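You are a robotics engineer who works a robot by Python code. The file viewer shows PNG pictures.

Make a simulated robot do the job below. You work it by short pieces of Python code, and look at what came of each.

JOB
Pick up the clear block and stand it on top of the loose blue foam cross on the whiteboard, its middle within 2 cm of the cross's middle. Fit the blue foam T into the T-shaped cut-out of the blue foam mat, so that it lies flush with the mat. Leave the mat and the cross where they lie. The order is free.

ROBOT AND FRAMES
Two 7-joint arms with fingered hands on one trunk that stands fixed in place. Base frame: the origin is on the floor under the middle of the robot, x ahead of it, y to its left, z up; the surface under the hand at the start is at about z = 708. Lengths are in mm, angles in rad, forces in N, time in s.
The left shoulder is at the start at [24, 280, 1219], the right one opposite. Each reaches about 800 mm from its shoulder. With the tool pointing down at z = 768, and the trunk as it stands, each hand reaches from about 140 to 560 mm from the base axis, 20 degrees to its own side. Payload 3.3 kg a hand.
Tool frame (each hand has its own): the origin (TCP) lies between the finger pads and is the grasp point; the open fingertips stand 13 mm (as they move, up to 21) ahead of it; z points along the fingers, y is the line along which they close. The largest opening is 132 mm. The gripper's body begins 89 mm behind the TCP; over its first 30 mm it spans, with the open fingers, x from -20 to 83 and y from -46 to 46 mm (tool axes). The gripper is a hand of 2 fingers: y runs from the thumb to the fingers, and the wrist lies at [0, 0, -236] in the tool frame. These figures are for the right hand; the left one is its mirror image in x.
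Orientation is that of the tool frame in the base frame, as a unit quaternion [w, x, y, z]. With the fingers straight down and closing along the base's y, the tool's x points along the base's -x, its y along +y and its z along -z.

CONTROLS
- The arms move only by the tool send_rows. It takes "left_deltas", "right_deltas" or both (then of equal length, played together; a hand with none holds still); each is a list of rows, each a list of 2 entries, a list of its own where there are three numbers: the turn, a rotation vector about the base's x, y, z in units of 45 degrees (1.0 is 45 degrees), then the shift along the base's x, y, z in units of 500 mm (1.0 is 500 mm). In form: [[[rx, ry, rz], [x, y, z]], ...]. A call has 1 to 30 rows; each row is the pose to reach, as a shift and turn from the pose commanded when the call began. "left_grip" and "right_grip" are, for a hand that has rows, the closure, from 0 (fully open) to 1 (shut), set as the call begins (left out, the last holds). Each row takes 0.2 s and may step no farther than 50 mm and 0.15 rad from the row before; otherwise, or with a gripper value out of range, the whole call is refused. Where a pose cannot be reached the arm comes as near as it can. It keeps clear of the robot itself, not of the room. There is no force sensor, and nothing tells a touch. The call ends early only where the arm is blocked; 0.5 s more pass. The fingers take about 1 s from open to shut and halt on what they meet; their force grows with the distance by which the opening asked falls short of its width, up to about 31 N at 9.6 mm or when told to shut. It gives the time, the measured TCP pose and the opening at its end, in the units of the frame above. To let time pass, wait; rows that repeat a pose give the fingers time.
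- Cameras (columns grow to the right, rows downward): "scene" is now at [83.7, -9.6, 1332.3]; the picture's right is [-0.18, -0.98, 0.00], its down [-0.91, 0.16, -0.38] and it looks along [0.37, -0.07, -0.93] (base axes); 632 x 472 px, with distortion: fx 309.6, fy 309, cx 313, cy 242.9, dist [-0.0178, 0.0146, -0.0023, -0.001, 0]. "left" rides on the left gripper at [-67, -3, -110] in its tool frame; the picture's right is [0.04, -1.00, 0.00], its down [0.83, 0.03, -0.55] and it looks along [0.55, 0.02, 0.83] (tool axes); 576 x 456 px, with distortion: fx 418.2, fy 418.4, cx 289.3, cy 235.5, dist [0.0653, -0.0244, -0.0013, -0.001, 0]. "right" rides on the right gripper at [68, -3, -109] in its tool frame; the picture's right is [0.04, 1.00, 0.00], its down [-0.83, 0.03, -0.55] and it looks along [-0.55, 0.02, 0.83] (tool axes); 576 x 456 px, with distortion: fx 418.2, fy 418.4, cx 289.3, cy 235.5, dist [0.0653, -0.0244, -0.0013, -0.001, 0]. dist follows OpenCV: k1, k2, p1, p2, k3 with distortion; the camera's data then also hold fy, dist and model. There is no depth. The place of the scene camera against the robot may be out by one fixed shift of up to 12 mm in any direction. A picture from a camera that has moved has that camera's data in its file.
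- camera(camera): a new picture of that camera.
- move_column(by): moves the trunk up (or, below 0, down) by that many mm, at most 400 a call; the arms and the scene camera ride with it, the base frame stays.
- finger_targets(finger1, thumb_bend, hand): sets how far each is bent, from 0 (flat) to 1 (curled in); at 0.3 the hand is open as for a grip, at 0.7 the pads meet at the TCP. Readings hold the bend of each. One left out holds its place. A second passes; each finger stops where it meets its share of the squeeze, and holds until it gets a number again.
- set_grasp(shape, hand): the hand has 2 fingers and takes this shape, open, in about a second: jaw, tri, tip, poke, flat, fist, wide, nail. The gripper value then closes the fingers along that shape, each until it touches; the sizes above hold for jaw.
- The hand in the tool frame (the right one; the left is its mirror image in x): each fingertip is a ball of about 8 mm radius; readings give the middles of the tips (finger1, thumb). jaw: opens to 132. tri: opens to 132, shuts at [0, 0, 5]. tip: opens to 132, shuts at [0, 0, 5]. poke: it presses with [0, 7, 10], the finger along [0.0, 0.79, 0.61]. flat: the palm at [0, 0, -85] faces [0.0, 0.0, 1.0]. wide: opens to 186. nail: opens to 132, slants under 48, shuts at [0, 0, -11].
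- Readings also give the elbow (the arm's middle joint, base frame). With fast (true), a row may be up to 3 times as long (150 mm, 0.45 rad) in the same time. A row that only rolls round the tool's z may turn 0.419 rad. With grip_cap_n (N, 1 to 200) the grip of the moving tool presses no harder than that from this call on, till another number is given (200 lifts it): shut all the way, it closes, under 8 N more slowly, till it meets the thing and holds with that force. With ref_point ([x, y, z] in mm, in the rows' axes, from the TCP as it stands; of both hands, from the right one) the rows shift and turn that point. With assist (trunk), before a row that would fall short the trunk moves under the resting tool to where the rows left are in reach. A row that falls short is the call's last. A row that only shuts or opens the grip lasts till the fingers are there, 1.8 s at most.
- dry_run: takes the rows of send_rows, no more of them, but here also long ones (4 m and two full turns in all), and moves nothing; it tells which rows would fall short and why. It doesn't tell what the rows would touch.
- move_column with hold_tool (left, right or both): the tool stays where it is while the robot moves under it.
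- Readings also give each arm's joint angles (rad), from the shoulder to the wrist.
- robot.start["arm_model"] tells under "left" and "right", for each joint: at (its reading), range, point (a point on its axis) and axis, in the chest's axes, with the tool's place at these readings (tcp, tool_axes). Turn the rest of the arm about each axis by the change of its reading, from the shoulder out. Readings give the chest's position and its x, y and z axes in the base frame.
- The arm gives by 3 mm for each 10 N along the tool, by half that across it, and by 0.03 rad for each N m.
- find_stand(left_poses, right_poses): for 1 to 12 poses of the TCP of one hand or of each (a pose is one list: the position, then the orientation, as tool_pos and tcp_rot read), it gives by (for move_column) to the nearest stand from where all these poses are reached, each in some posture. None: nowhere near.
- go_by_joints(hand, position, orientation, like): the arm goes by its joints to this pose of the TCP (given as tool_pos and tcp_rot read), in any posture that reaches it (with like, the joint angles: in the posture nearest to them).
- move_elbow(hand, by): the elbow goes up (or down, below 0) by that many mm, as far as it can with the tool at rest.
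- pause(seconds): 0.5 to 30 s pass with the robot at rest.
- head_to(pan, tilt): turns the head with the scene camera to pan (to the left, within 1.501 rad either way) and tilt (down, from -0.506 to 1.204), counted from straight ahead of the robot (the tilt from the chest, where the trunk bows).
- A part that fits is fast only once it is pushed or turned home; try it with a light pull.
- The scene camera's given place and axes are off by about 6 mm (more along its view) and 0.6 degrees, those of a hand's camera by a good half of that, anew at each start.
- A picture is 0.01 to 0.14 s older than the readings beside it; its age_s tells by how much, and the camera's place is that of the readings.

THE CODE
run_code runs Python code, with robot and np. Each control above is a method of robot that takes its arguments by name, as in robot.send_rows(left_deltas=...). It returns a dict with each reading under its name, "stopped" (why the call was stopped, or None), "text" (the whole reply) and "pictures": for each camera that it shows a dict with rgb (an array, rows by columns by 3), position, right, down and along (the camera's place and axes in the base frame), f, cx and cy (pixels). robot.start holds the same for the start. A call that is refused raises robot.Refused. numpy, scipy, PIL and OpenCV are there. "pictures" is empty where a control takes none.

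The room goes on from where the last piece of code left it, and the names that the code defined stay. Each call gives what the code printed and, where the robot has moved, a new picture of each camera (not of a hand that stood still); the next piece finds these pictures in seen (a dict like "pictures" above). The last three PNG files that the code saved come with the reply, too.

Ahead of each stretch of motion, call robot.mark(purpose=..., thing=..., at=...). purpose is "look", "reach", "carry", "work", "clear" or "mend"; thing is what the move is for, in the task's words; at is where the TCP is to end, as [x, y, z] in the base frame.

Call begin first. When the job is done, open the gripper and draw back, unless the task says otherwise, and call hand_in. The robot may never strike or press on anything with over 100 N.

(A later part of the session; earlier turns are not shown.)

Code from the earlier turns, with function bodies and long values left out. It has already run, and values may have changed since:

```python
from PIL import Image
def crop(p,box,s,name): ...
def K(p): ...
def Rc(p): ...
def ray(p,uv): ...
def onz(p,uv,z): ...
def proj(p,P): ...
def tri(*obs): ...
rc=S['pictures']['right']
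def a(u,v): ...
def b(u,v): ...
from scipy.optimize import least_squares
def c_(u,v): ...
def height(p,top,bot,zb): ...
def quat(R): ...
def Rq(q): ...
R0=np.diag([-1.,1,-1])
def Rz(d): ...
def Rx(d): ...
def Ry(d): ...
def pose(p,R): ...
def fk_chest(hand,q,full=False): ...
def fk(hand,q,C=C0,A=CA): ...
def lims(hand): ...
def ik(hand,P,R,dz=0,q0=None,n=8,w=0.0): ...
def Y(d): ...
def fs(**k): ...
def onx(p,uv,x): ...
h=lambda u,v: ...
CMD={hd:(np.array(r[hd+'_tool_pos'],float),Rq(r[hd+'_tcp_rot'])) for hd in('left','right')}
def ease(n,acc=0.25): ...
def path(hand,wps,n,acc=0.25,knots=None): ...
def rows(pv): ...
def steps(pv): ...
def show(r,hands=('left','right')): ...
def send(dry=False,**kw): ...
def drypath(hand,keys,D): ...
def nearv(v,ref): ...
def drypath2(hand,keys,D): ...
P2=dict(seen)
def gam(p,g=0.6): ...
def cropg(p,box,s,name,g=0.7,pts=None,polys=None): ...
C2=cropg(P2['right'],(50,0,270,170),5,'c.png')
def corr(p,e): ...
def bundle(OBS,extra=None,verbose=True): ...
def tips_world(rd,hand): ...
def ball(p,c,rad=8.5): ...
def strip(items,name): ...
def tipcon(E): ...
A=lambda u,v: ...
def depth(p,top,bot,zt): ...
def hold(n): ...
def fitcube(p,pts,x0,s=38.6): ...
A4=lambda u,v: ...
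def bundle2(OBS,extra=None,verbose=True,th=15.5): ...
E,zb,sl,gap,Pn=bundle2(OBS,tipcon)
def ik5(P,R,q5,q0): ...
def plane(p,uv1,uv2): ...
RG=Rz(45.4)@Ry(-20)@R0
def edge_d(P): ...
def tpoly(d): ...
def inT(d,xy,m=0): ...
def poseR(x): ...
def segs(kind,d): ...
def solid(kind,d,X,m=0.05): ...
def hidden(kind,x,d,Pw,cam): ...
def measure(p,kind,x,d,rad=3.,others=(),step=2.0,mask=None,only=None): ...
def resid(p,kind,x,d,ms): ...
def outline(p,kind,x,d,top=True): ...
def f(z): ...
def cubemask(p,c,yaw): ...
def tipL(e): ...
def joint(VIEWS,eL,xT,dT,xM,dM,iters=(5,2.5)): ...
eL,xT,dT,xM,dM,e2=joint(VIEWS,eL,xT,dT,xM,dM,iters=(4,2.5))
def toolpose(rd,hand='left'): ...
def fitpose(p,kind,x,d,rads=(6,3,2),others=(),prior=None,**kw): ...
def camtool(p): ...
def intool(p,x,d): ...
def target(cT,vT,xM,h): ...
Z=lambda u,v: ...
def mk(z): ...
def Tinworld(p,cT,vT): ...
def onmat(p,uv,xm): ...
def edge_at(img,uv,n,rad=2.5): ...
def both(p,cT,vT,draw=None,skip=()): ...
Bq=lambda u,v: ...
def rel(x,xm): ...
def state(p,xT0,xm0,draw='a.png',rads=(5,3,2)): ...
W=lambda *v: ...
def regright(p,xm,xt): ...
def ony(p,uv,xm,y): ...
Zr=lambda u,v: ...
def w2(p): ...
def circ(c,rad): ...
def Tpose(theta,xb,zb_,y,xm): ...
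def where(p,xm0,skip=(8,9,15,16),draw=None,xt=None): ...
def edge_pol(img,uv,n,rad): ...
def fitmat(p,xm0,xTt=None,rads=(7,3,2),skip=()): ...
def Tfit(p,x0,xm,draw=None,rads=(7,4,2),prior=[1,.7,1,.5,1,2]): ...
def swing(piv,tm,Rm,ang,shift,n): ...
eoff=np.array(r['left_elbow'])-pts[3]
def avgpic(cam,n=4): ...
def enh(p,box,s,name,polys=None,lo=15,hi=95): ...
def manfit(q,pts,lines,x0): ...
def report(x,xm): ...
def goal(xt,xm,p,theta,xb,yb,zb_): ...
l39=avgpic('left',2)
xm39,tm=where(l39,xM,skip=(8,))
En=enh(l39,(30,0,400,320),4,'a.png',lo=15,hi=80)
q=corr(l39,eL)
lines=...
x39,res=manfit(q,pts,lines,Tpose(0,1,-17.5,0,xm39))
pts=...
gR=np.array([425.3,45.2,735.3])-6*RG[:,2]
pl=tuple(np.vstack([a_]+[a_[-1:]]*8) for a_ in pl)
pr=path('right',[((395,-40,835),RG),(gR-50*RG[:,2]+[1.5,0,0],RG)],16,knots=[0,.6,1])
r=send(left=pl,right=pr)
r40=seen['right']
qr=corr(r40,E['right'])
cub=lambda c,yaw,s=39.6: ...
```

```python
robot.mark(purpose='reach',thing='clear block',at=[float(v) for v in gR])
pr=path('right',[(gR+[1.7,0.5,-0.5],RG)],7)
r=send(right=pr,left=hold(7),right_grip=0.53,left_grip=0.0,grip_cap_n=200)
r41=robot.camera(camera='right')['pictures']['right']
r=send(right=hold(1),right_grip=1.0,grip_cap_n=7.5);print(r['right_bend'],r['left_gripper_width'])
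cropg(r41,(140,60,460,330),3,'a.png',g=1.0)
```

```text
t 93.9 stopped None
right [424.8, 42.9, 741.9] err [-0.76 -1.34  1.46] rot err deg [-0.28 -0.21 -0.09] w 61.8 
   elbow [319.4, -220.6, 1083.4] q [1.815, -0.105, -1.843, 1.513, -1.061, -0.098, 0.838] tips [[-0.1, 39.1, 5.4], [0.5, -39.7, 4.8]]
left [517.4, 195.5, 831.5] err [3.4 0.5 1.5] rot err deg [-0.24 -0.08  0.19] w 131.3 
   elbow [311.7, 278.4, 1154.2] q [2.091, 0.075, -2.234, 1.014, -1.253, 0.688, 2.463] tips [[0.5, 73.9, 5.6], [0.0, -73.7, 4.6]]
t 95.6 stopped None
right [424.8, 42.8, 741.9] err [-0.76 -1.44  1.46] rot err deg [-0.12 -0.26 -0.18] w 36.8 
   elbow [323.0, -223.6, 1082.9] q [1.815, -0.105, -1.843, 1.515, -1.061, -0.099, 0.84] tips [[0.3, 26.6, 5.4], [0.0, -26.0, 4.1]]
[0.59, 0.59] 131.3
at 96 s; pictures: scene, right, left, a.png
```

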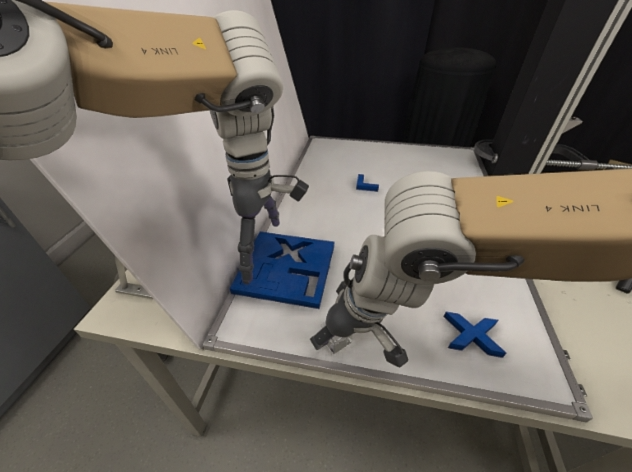

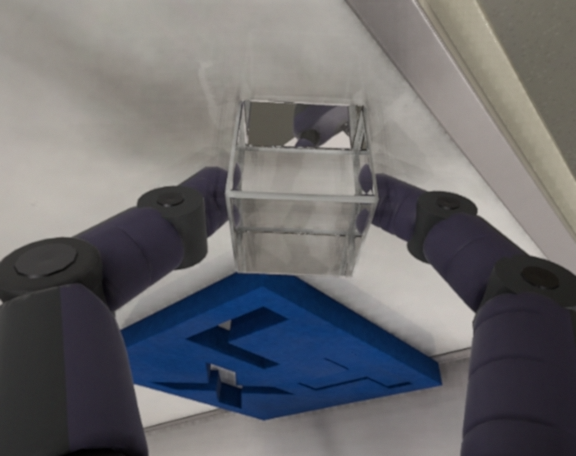

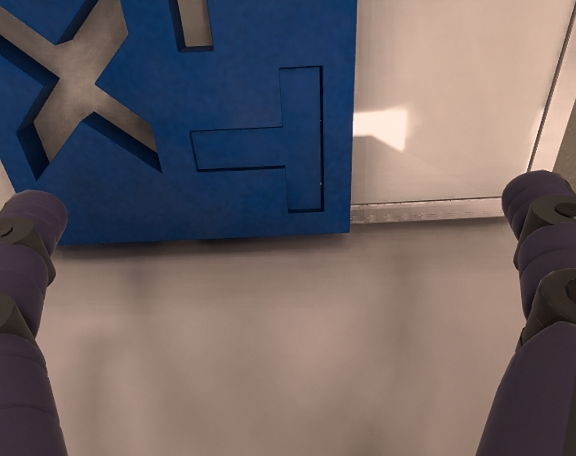

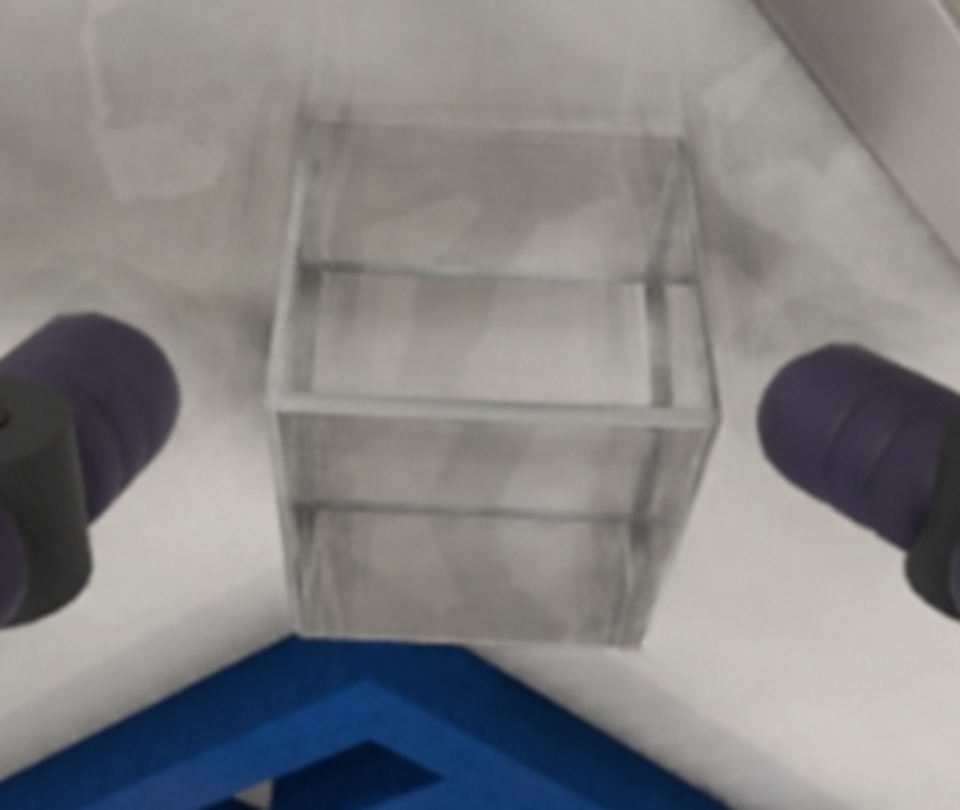

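```python
P42=dict(seen);R42=r
P,R=CMD['right'];Pg0=P.copy()
RX=Rz(5)@Ry(-20)@R0
bt_=RG.T@(np.array([425.3,45.2,734.3])-gR);bt_[1]=0;print(bt_)
cx_=np.array([478.7,-187.7,730.9]);gX=cx_+[0,0,19.8]-RX@bt_;print(gX)
robot.mark(purpose='carry',thing='clear block',at=[float(v) for v in gX])
r=send(right=path('right',[(P+[0,-3,22],R)],4,acc=.3))
if abs(r['right_gripper_width']-36.8)<3:
    Pend=gX+(Pg0-gR)+[0,0,9]
    pr=path('right',[((440,-50,788),Rz(30)@Ry(-20)@R0),(Pend+[-4,14,14],Rz(7)@Ry(-20)@R0),(Pend,RX)],16,knots=[0,.4,.86,1])
    rr=send(dry=True,right=pr)
    if rr['text'].startswith('every row'): r=send(right=pr)
```

```text
[0.34 0.   6.94]
[ 476.66 -187.88  757.34]
t 96.7 stopped None
right [424.3, 39.6, 763.7] err [-1.26 -1.64  1.26] rot err deg [-0.22 -0.3  -0.2 ] w 35.0 
   elbow [321.9, -229.9, 1096.1] q [1.861, -0.086, -1.803, 1.545, -1.098, -0.068, 0.857] tips [[0.3, 26.6, 5.4], [0.0, -25.2, 4.7]]
[(np.float64(26.8), np.float64(0.086))]
every row is in reach
right fingertips at the last pose, as now bent (base frame): [[476.0, -162.0, 763.0], [480.0, -213.0, 763.0]]
t 100.9 stopped None
right [477.1, -187.1, 768.1] err [-1.26  0.28  2.26] rot err deg [-0.54  0.15  0.03] w 34.8 
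   elbow [307.9, -376.5, 1109.4] q [1.913, 0.429, -1.89, 1.827, -1.22, -0.171, 1.295] tips [[0.3, 26.6, 5.4], [0.0, -25.2, 4.7]]
at 101 s; pictures: scene, right
```

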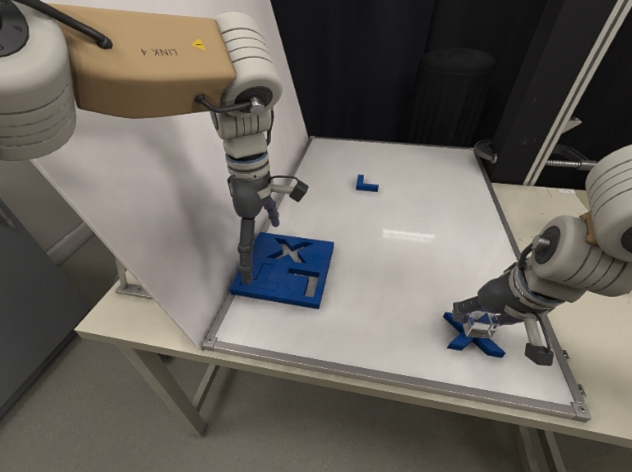

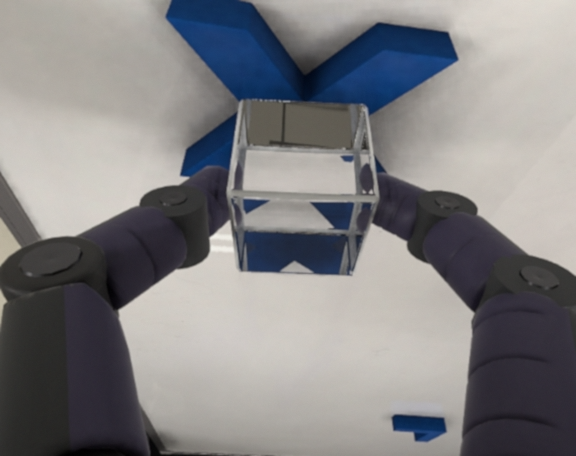

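```python
P43=dict(seen);R43=r;r43=seen['right']
Ax=cropg(r43,(150,0,470,290),4,'a.png',g=0.7)
```

```text
at 101 s; pictures: a.png
```

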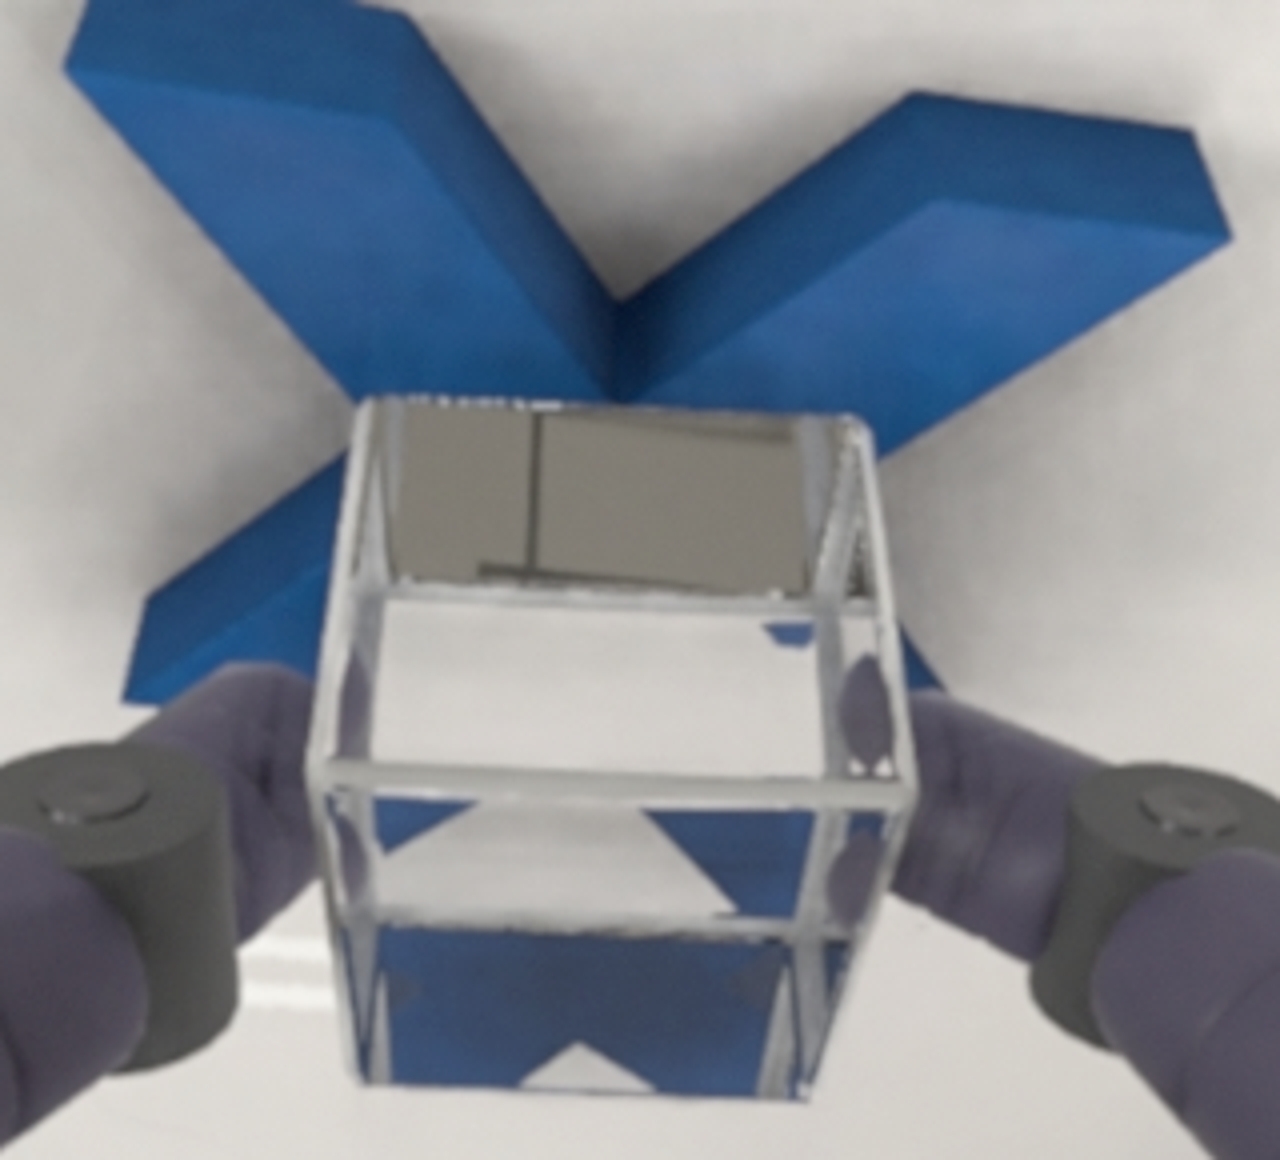

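```python
qr=corr(r43,E['right']);q0=corr(rc,E['right']);q2=corr(P2['right'],E['right'])
# cross corners from the earlier right-hand views
X_nr=onz(q0,c_(128,178),730.9);X_nl=onz(q0,c_(683,207),730.9);X_fr=onz(q0,c_(207,531),730.9);X_fl=onz(q0,c_(738,555),730.9);print(X_nr,X_nl,X_fr,X_fl)
print('tri',tri((qr,Ax(1233,238)),(q2,C2(1018,505)),(q0,c_(683,207))),tri((qr,Ax(121,702)),(q2,C2(63,319)),(q0,c_(207,531))),tri((qr,Ax(63,69)),(q0,c_(128,178))))
Xs=np.array([X_nr,X_nl,X_fr]);uv=np.array([Ax(63,69),Ax(1233,238),Ax(121,702)]);Xc=(X_nr+X_nl+X_fr+X_fl)/4
s=least_squares(lambda z:(proj(qr,(Xs-Xc)@Rz(z[3]).T+z[:3])-uv).ravel(),np.r_[Xc,0]);xc=s.x;print('cross',xc,abs(s.fun).max())
cs=np.array([(-1,-1,1),(-1,1,1),(1,-1,1),(1,1,1),(-1,-1,-1),(-1,1,-1)])*38.6/2
uvb=np.array([Ax(318,772),Ax(908,795),Ax(365,1082),Ax(806,1098),Ax(368,403),Ax(862,422)])
s=least_squares(lambda z:(proj(qr,cs@poseR(z).T+z[:3])-uvb).ravel(),[478,-187,760,5,0,0]);xb=s.x;print('block',xb,abs(s.fun).max())
print('offset',xb[:2]-xc[:2],'gap',xb[2]-19.8-xc[2])
```

```text
[ 445.35 -230.43  730.9 ] [ 445.41 -144.47  730.9 ] [ 509.67 -232.56  730.9 ] [ 509.9  -142.48  730.9 ]
tri (array([ 445.3, -144.1,  732.7]), [np.float64(0.0), np.float64(0.6), np.float64(0.6)]) (array([ 510.1, -232.7,  731.2]), [np.float64(0.2), np.float64(0.6), np.float64(0.5)]) (array([ 445.8, -230.9,  730.3]), [np.float64(0.2), np.float64(0.2)])
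cross [ 477.16 -187.34  732.5    -0.26] 0.8924466666860837
block [ 480.62 -186.56  759.38    5.22   -0.33    0.14] 2.1104554478476416
offset [3.46 0.79] gap 7.0787601178971045
at 101 s; pictures: none, as the robot has not moved
```

```python
P,R=CMD['right']
robot.mark(purpose='carry',thing='clear block',at=[float(v) for v in P+[-3,-.7,-9]])
r=send(right=path('right',[(P+[-3,-.7,-5],R),(P+[-3,-.7,-9.3],R)],6))
r44=robot.camera(camera='right')['pictures']['right'];R44=r
Ax=cropg(r44,(130,0,490,290),3,'a.png',g=0.7)
```

```text
t 102.4 stopped None
right [474.0, -188.4, 759.2] err [-1.36 -0.32  2.66] rot err deg [-0.43  0.04  0.05] w 34.8 
   elbow [305.2, -381.3, 1100.2] q [1.892, 0.436, -1.897, 1.843, -1.211, -0.199, 1.302] tips [[0.3, 26.6, 5.4], [0.0, -25.2, 4.7]]
at 102 s; pictures: scene, right, a.png
```

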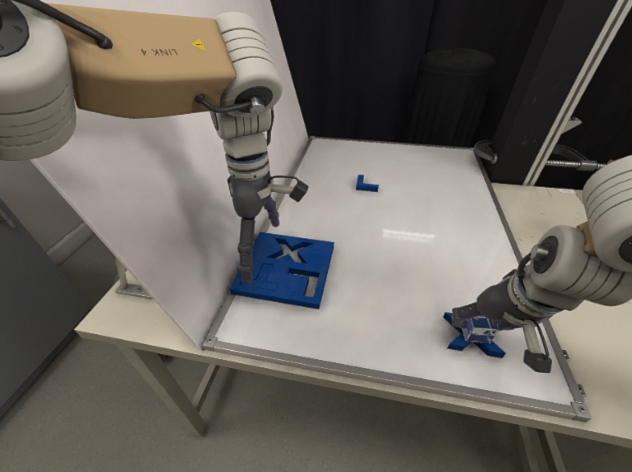

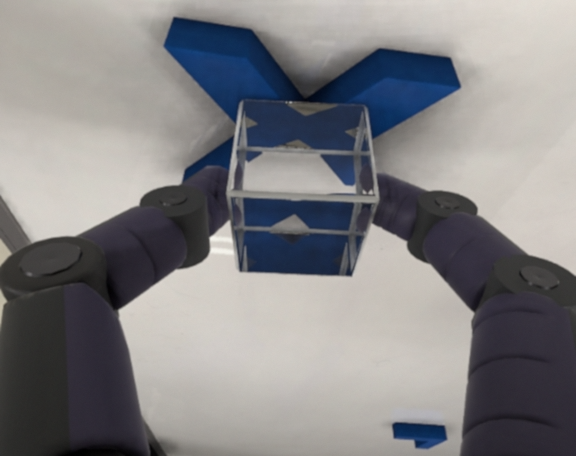

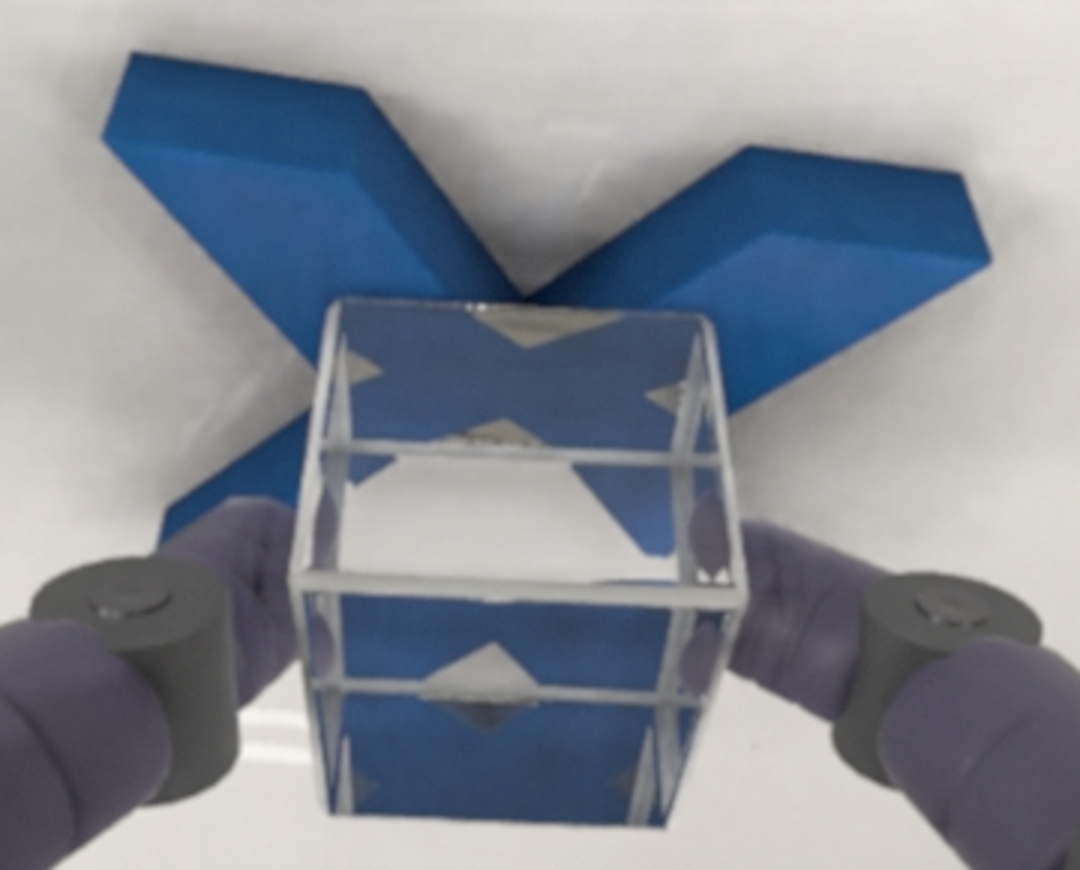

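```python
P,R=CMD['right']
Pend=P-70*R[:,2]+[-25,0,45]
robot.mark(purpose='clear',thing='clear block',at=[float(v) for v in Pend])
r=send(right=hold(1),right_grip=0.35,grip_cap_n=200)
print(r['right_gripper_width'])
if r['right_gripper_width']>70:
    r=send(right=path('right',[(P-45*R[:,2],R),(Pend,R)],10),right_grip=0.0)
```

```text
t 103.8 stopped None
right [473.9, -188.6, 758.8] err [-1.46 -0.52  2.26] rot err deg [-0.43  0.15  0.05] w 85.0 
   elbow [305.2, -381.3, 1100.2] q [1.892, 0.436, -1.897, 1.843, -1.211, -0.197, 1.302] tips [[-0.5, 51.3, 6.1], [0.3, -50.6, 4.8]]
85.0
t 106.1 stopped None
right [422.9, -189.8, 869.6] err [-3.61  0.37  2.28] rot err deg [-0.27 -0.07 -0.16] w 130.8 
   elbow [259.7, -384.6, 1206.3] q [2.327, 0.461, -1.946, 2.114, -1.204, 0.12, 1.541] tips [[-0.3, 73.8, 5.1], [0.0, -74.6, 4.7]]
at 106 s; pictures: scene, right
```

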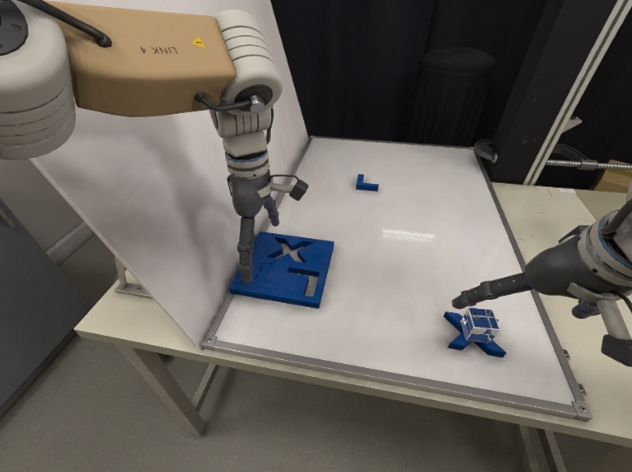

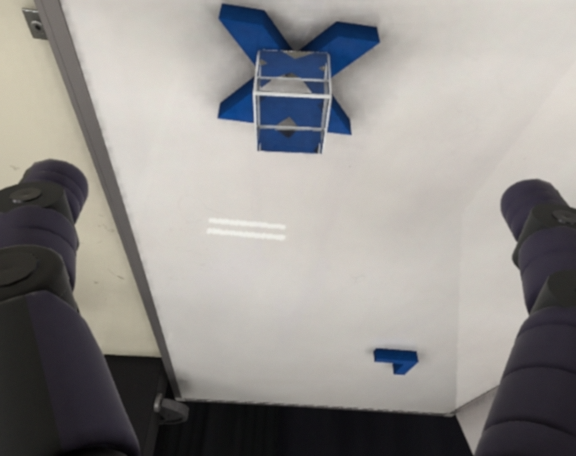

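```python
rf=seen['right'];sf=seen['scene'];lf=avgpic('left',2)
qr=corr(rf,E['right'])
Xf=np.array([onz(qr,uv,730.9) for uv in[(219,19),(379.5,41),(217.5,118.5),(351.5,134)]]);print('cross centre now',Xf.mean(0),'at start',Xc)
Bf=np.array([onz(qr,uv,770.3) for uv in[(254,93),(331,96.5),(258,150.5),(322.5,153.5)]]);print('block top centre',Bf.mean(0),'sides',np.linalg.norm(Bf[0]-Bf[1]),np.linalg.norm(Bf[0]-Bf[2]))
xmf,tm=where(lf,xm39,skip=(15,16,18));print('mat shift',xmf[:2]-[495.0,214.2],'turn',xmf[3]-0.06)
cropg(lf,(150,30,380,250),5,'a.png',g=0.6)
cropg(rf,(200,0,400,170),6,'b.png',g=0.8,pts=proj(qr,np.vstack([Xf,Bf])))
im=np.hstack([P2['scene']['rgb'],sf['rgb']]);Image.fromarray(im).save('c.png')
```

```text
cross centre now [ 477.59 -188.34  730.9 ] at start [ 477.58 -187.48  730.9 ]
block top centre [ 476.35 -188.19  770.3 ] sides 39.46353132462342 38.9275278493295
M [499.11 210.07 732.59  -0.3    0.71  -0.13] 281 0.11 [0.02 0.04 0.08 0.03 0.05 0.06] tool in mat [ 18.45 -15.51  97.82]
mat shift [ 4.11 -4.13] turn -0.3617497026870372
at 106 s; pictures: a.png, b.png, c.png
```

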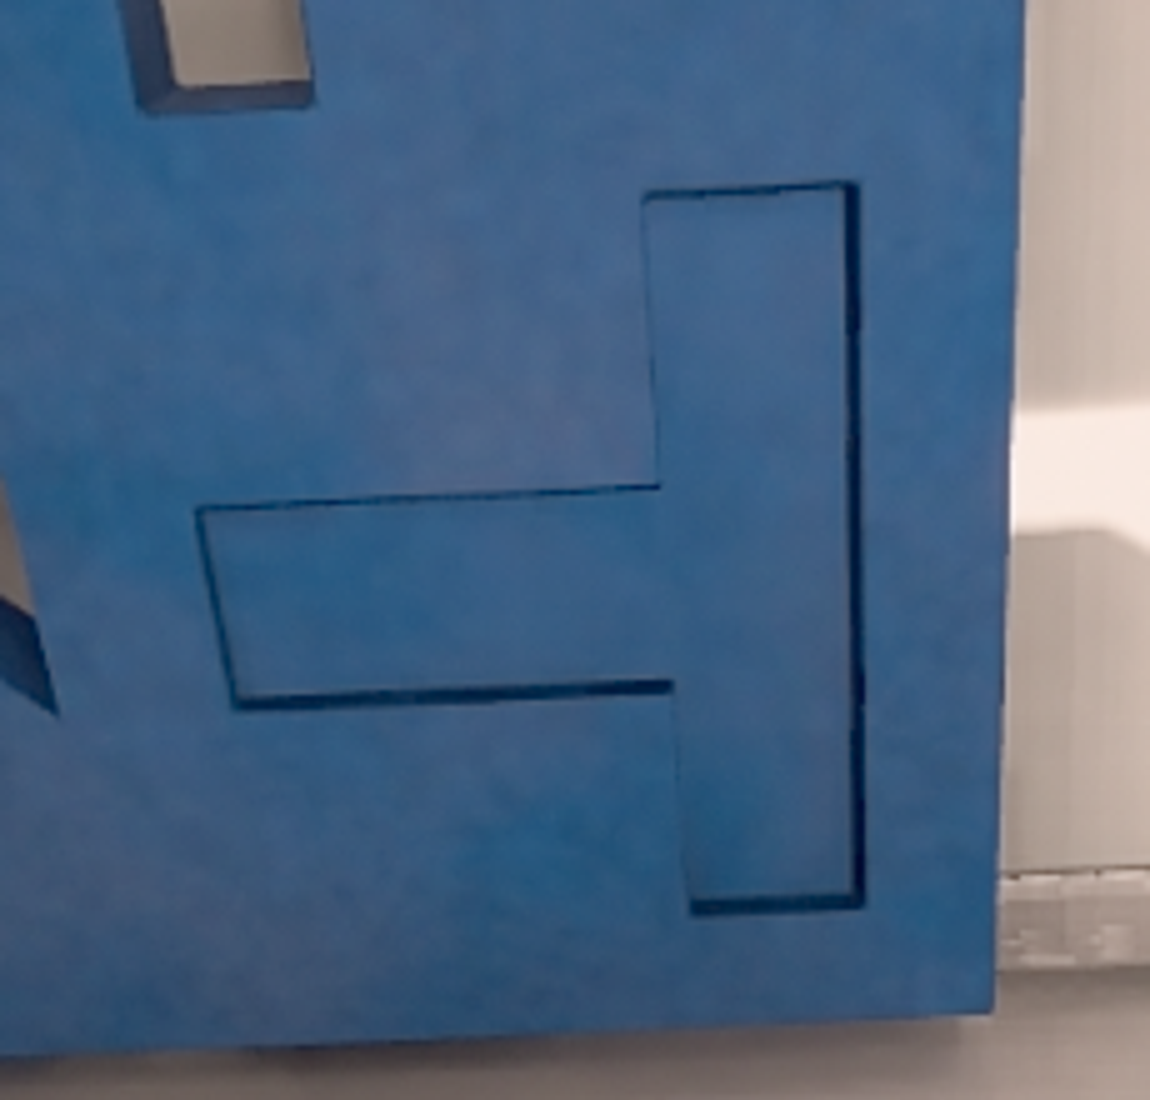

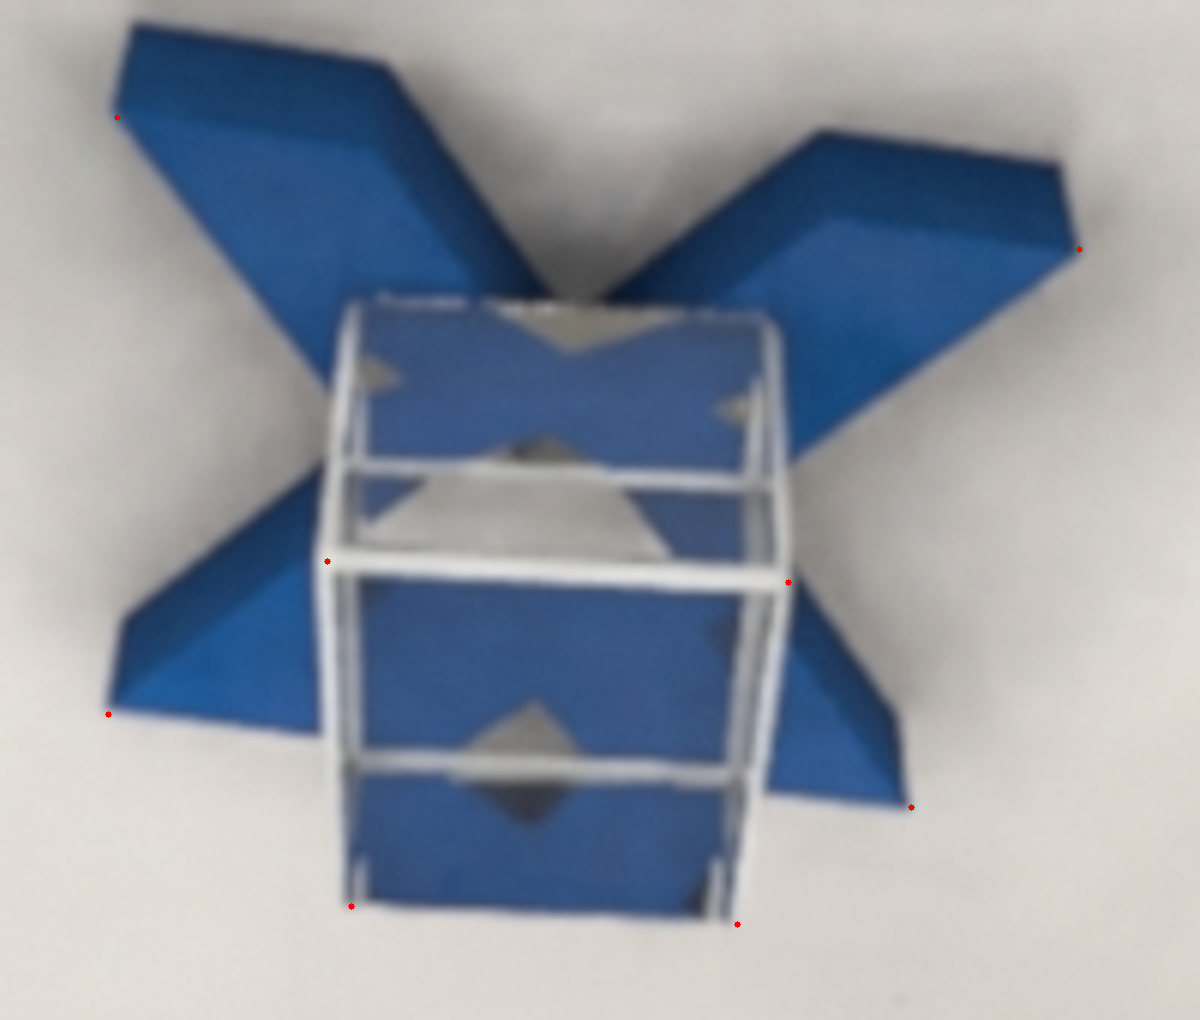

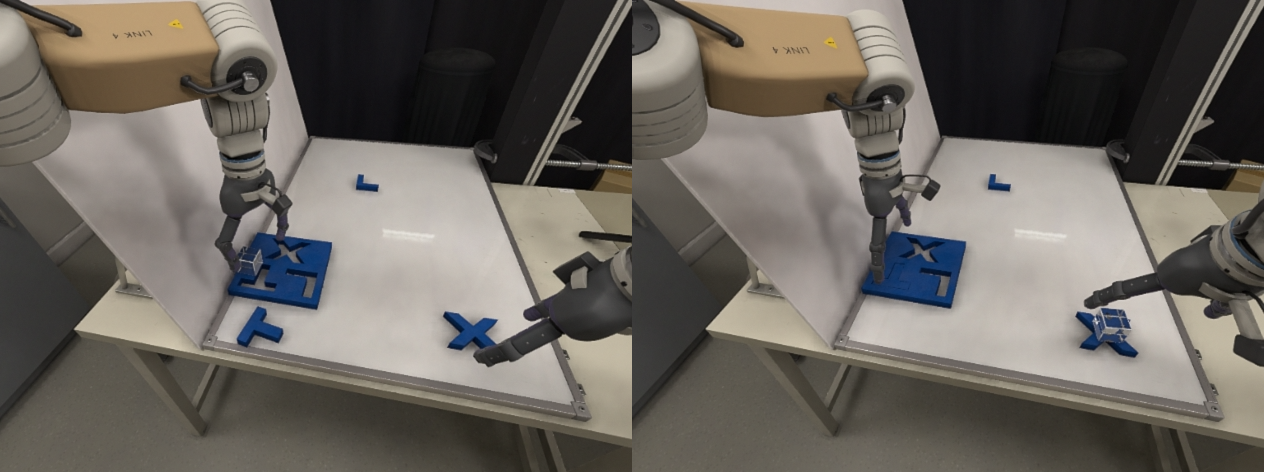

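Request:
hand_in()

```text
Handed in.
```

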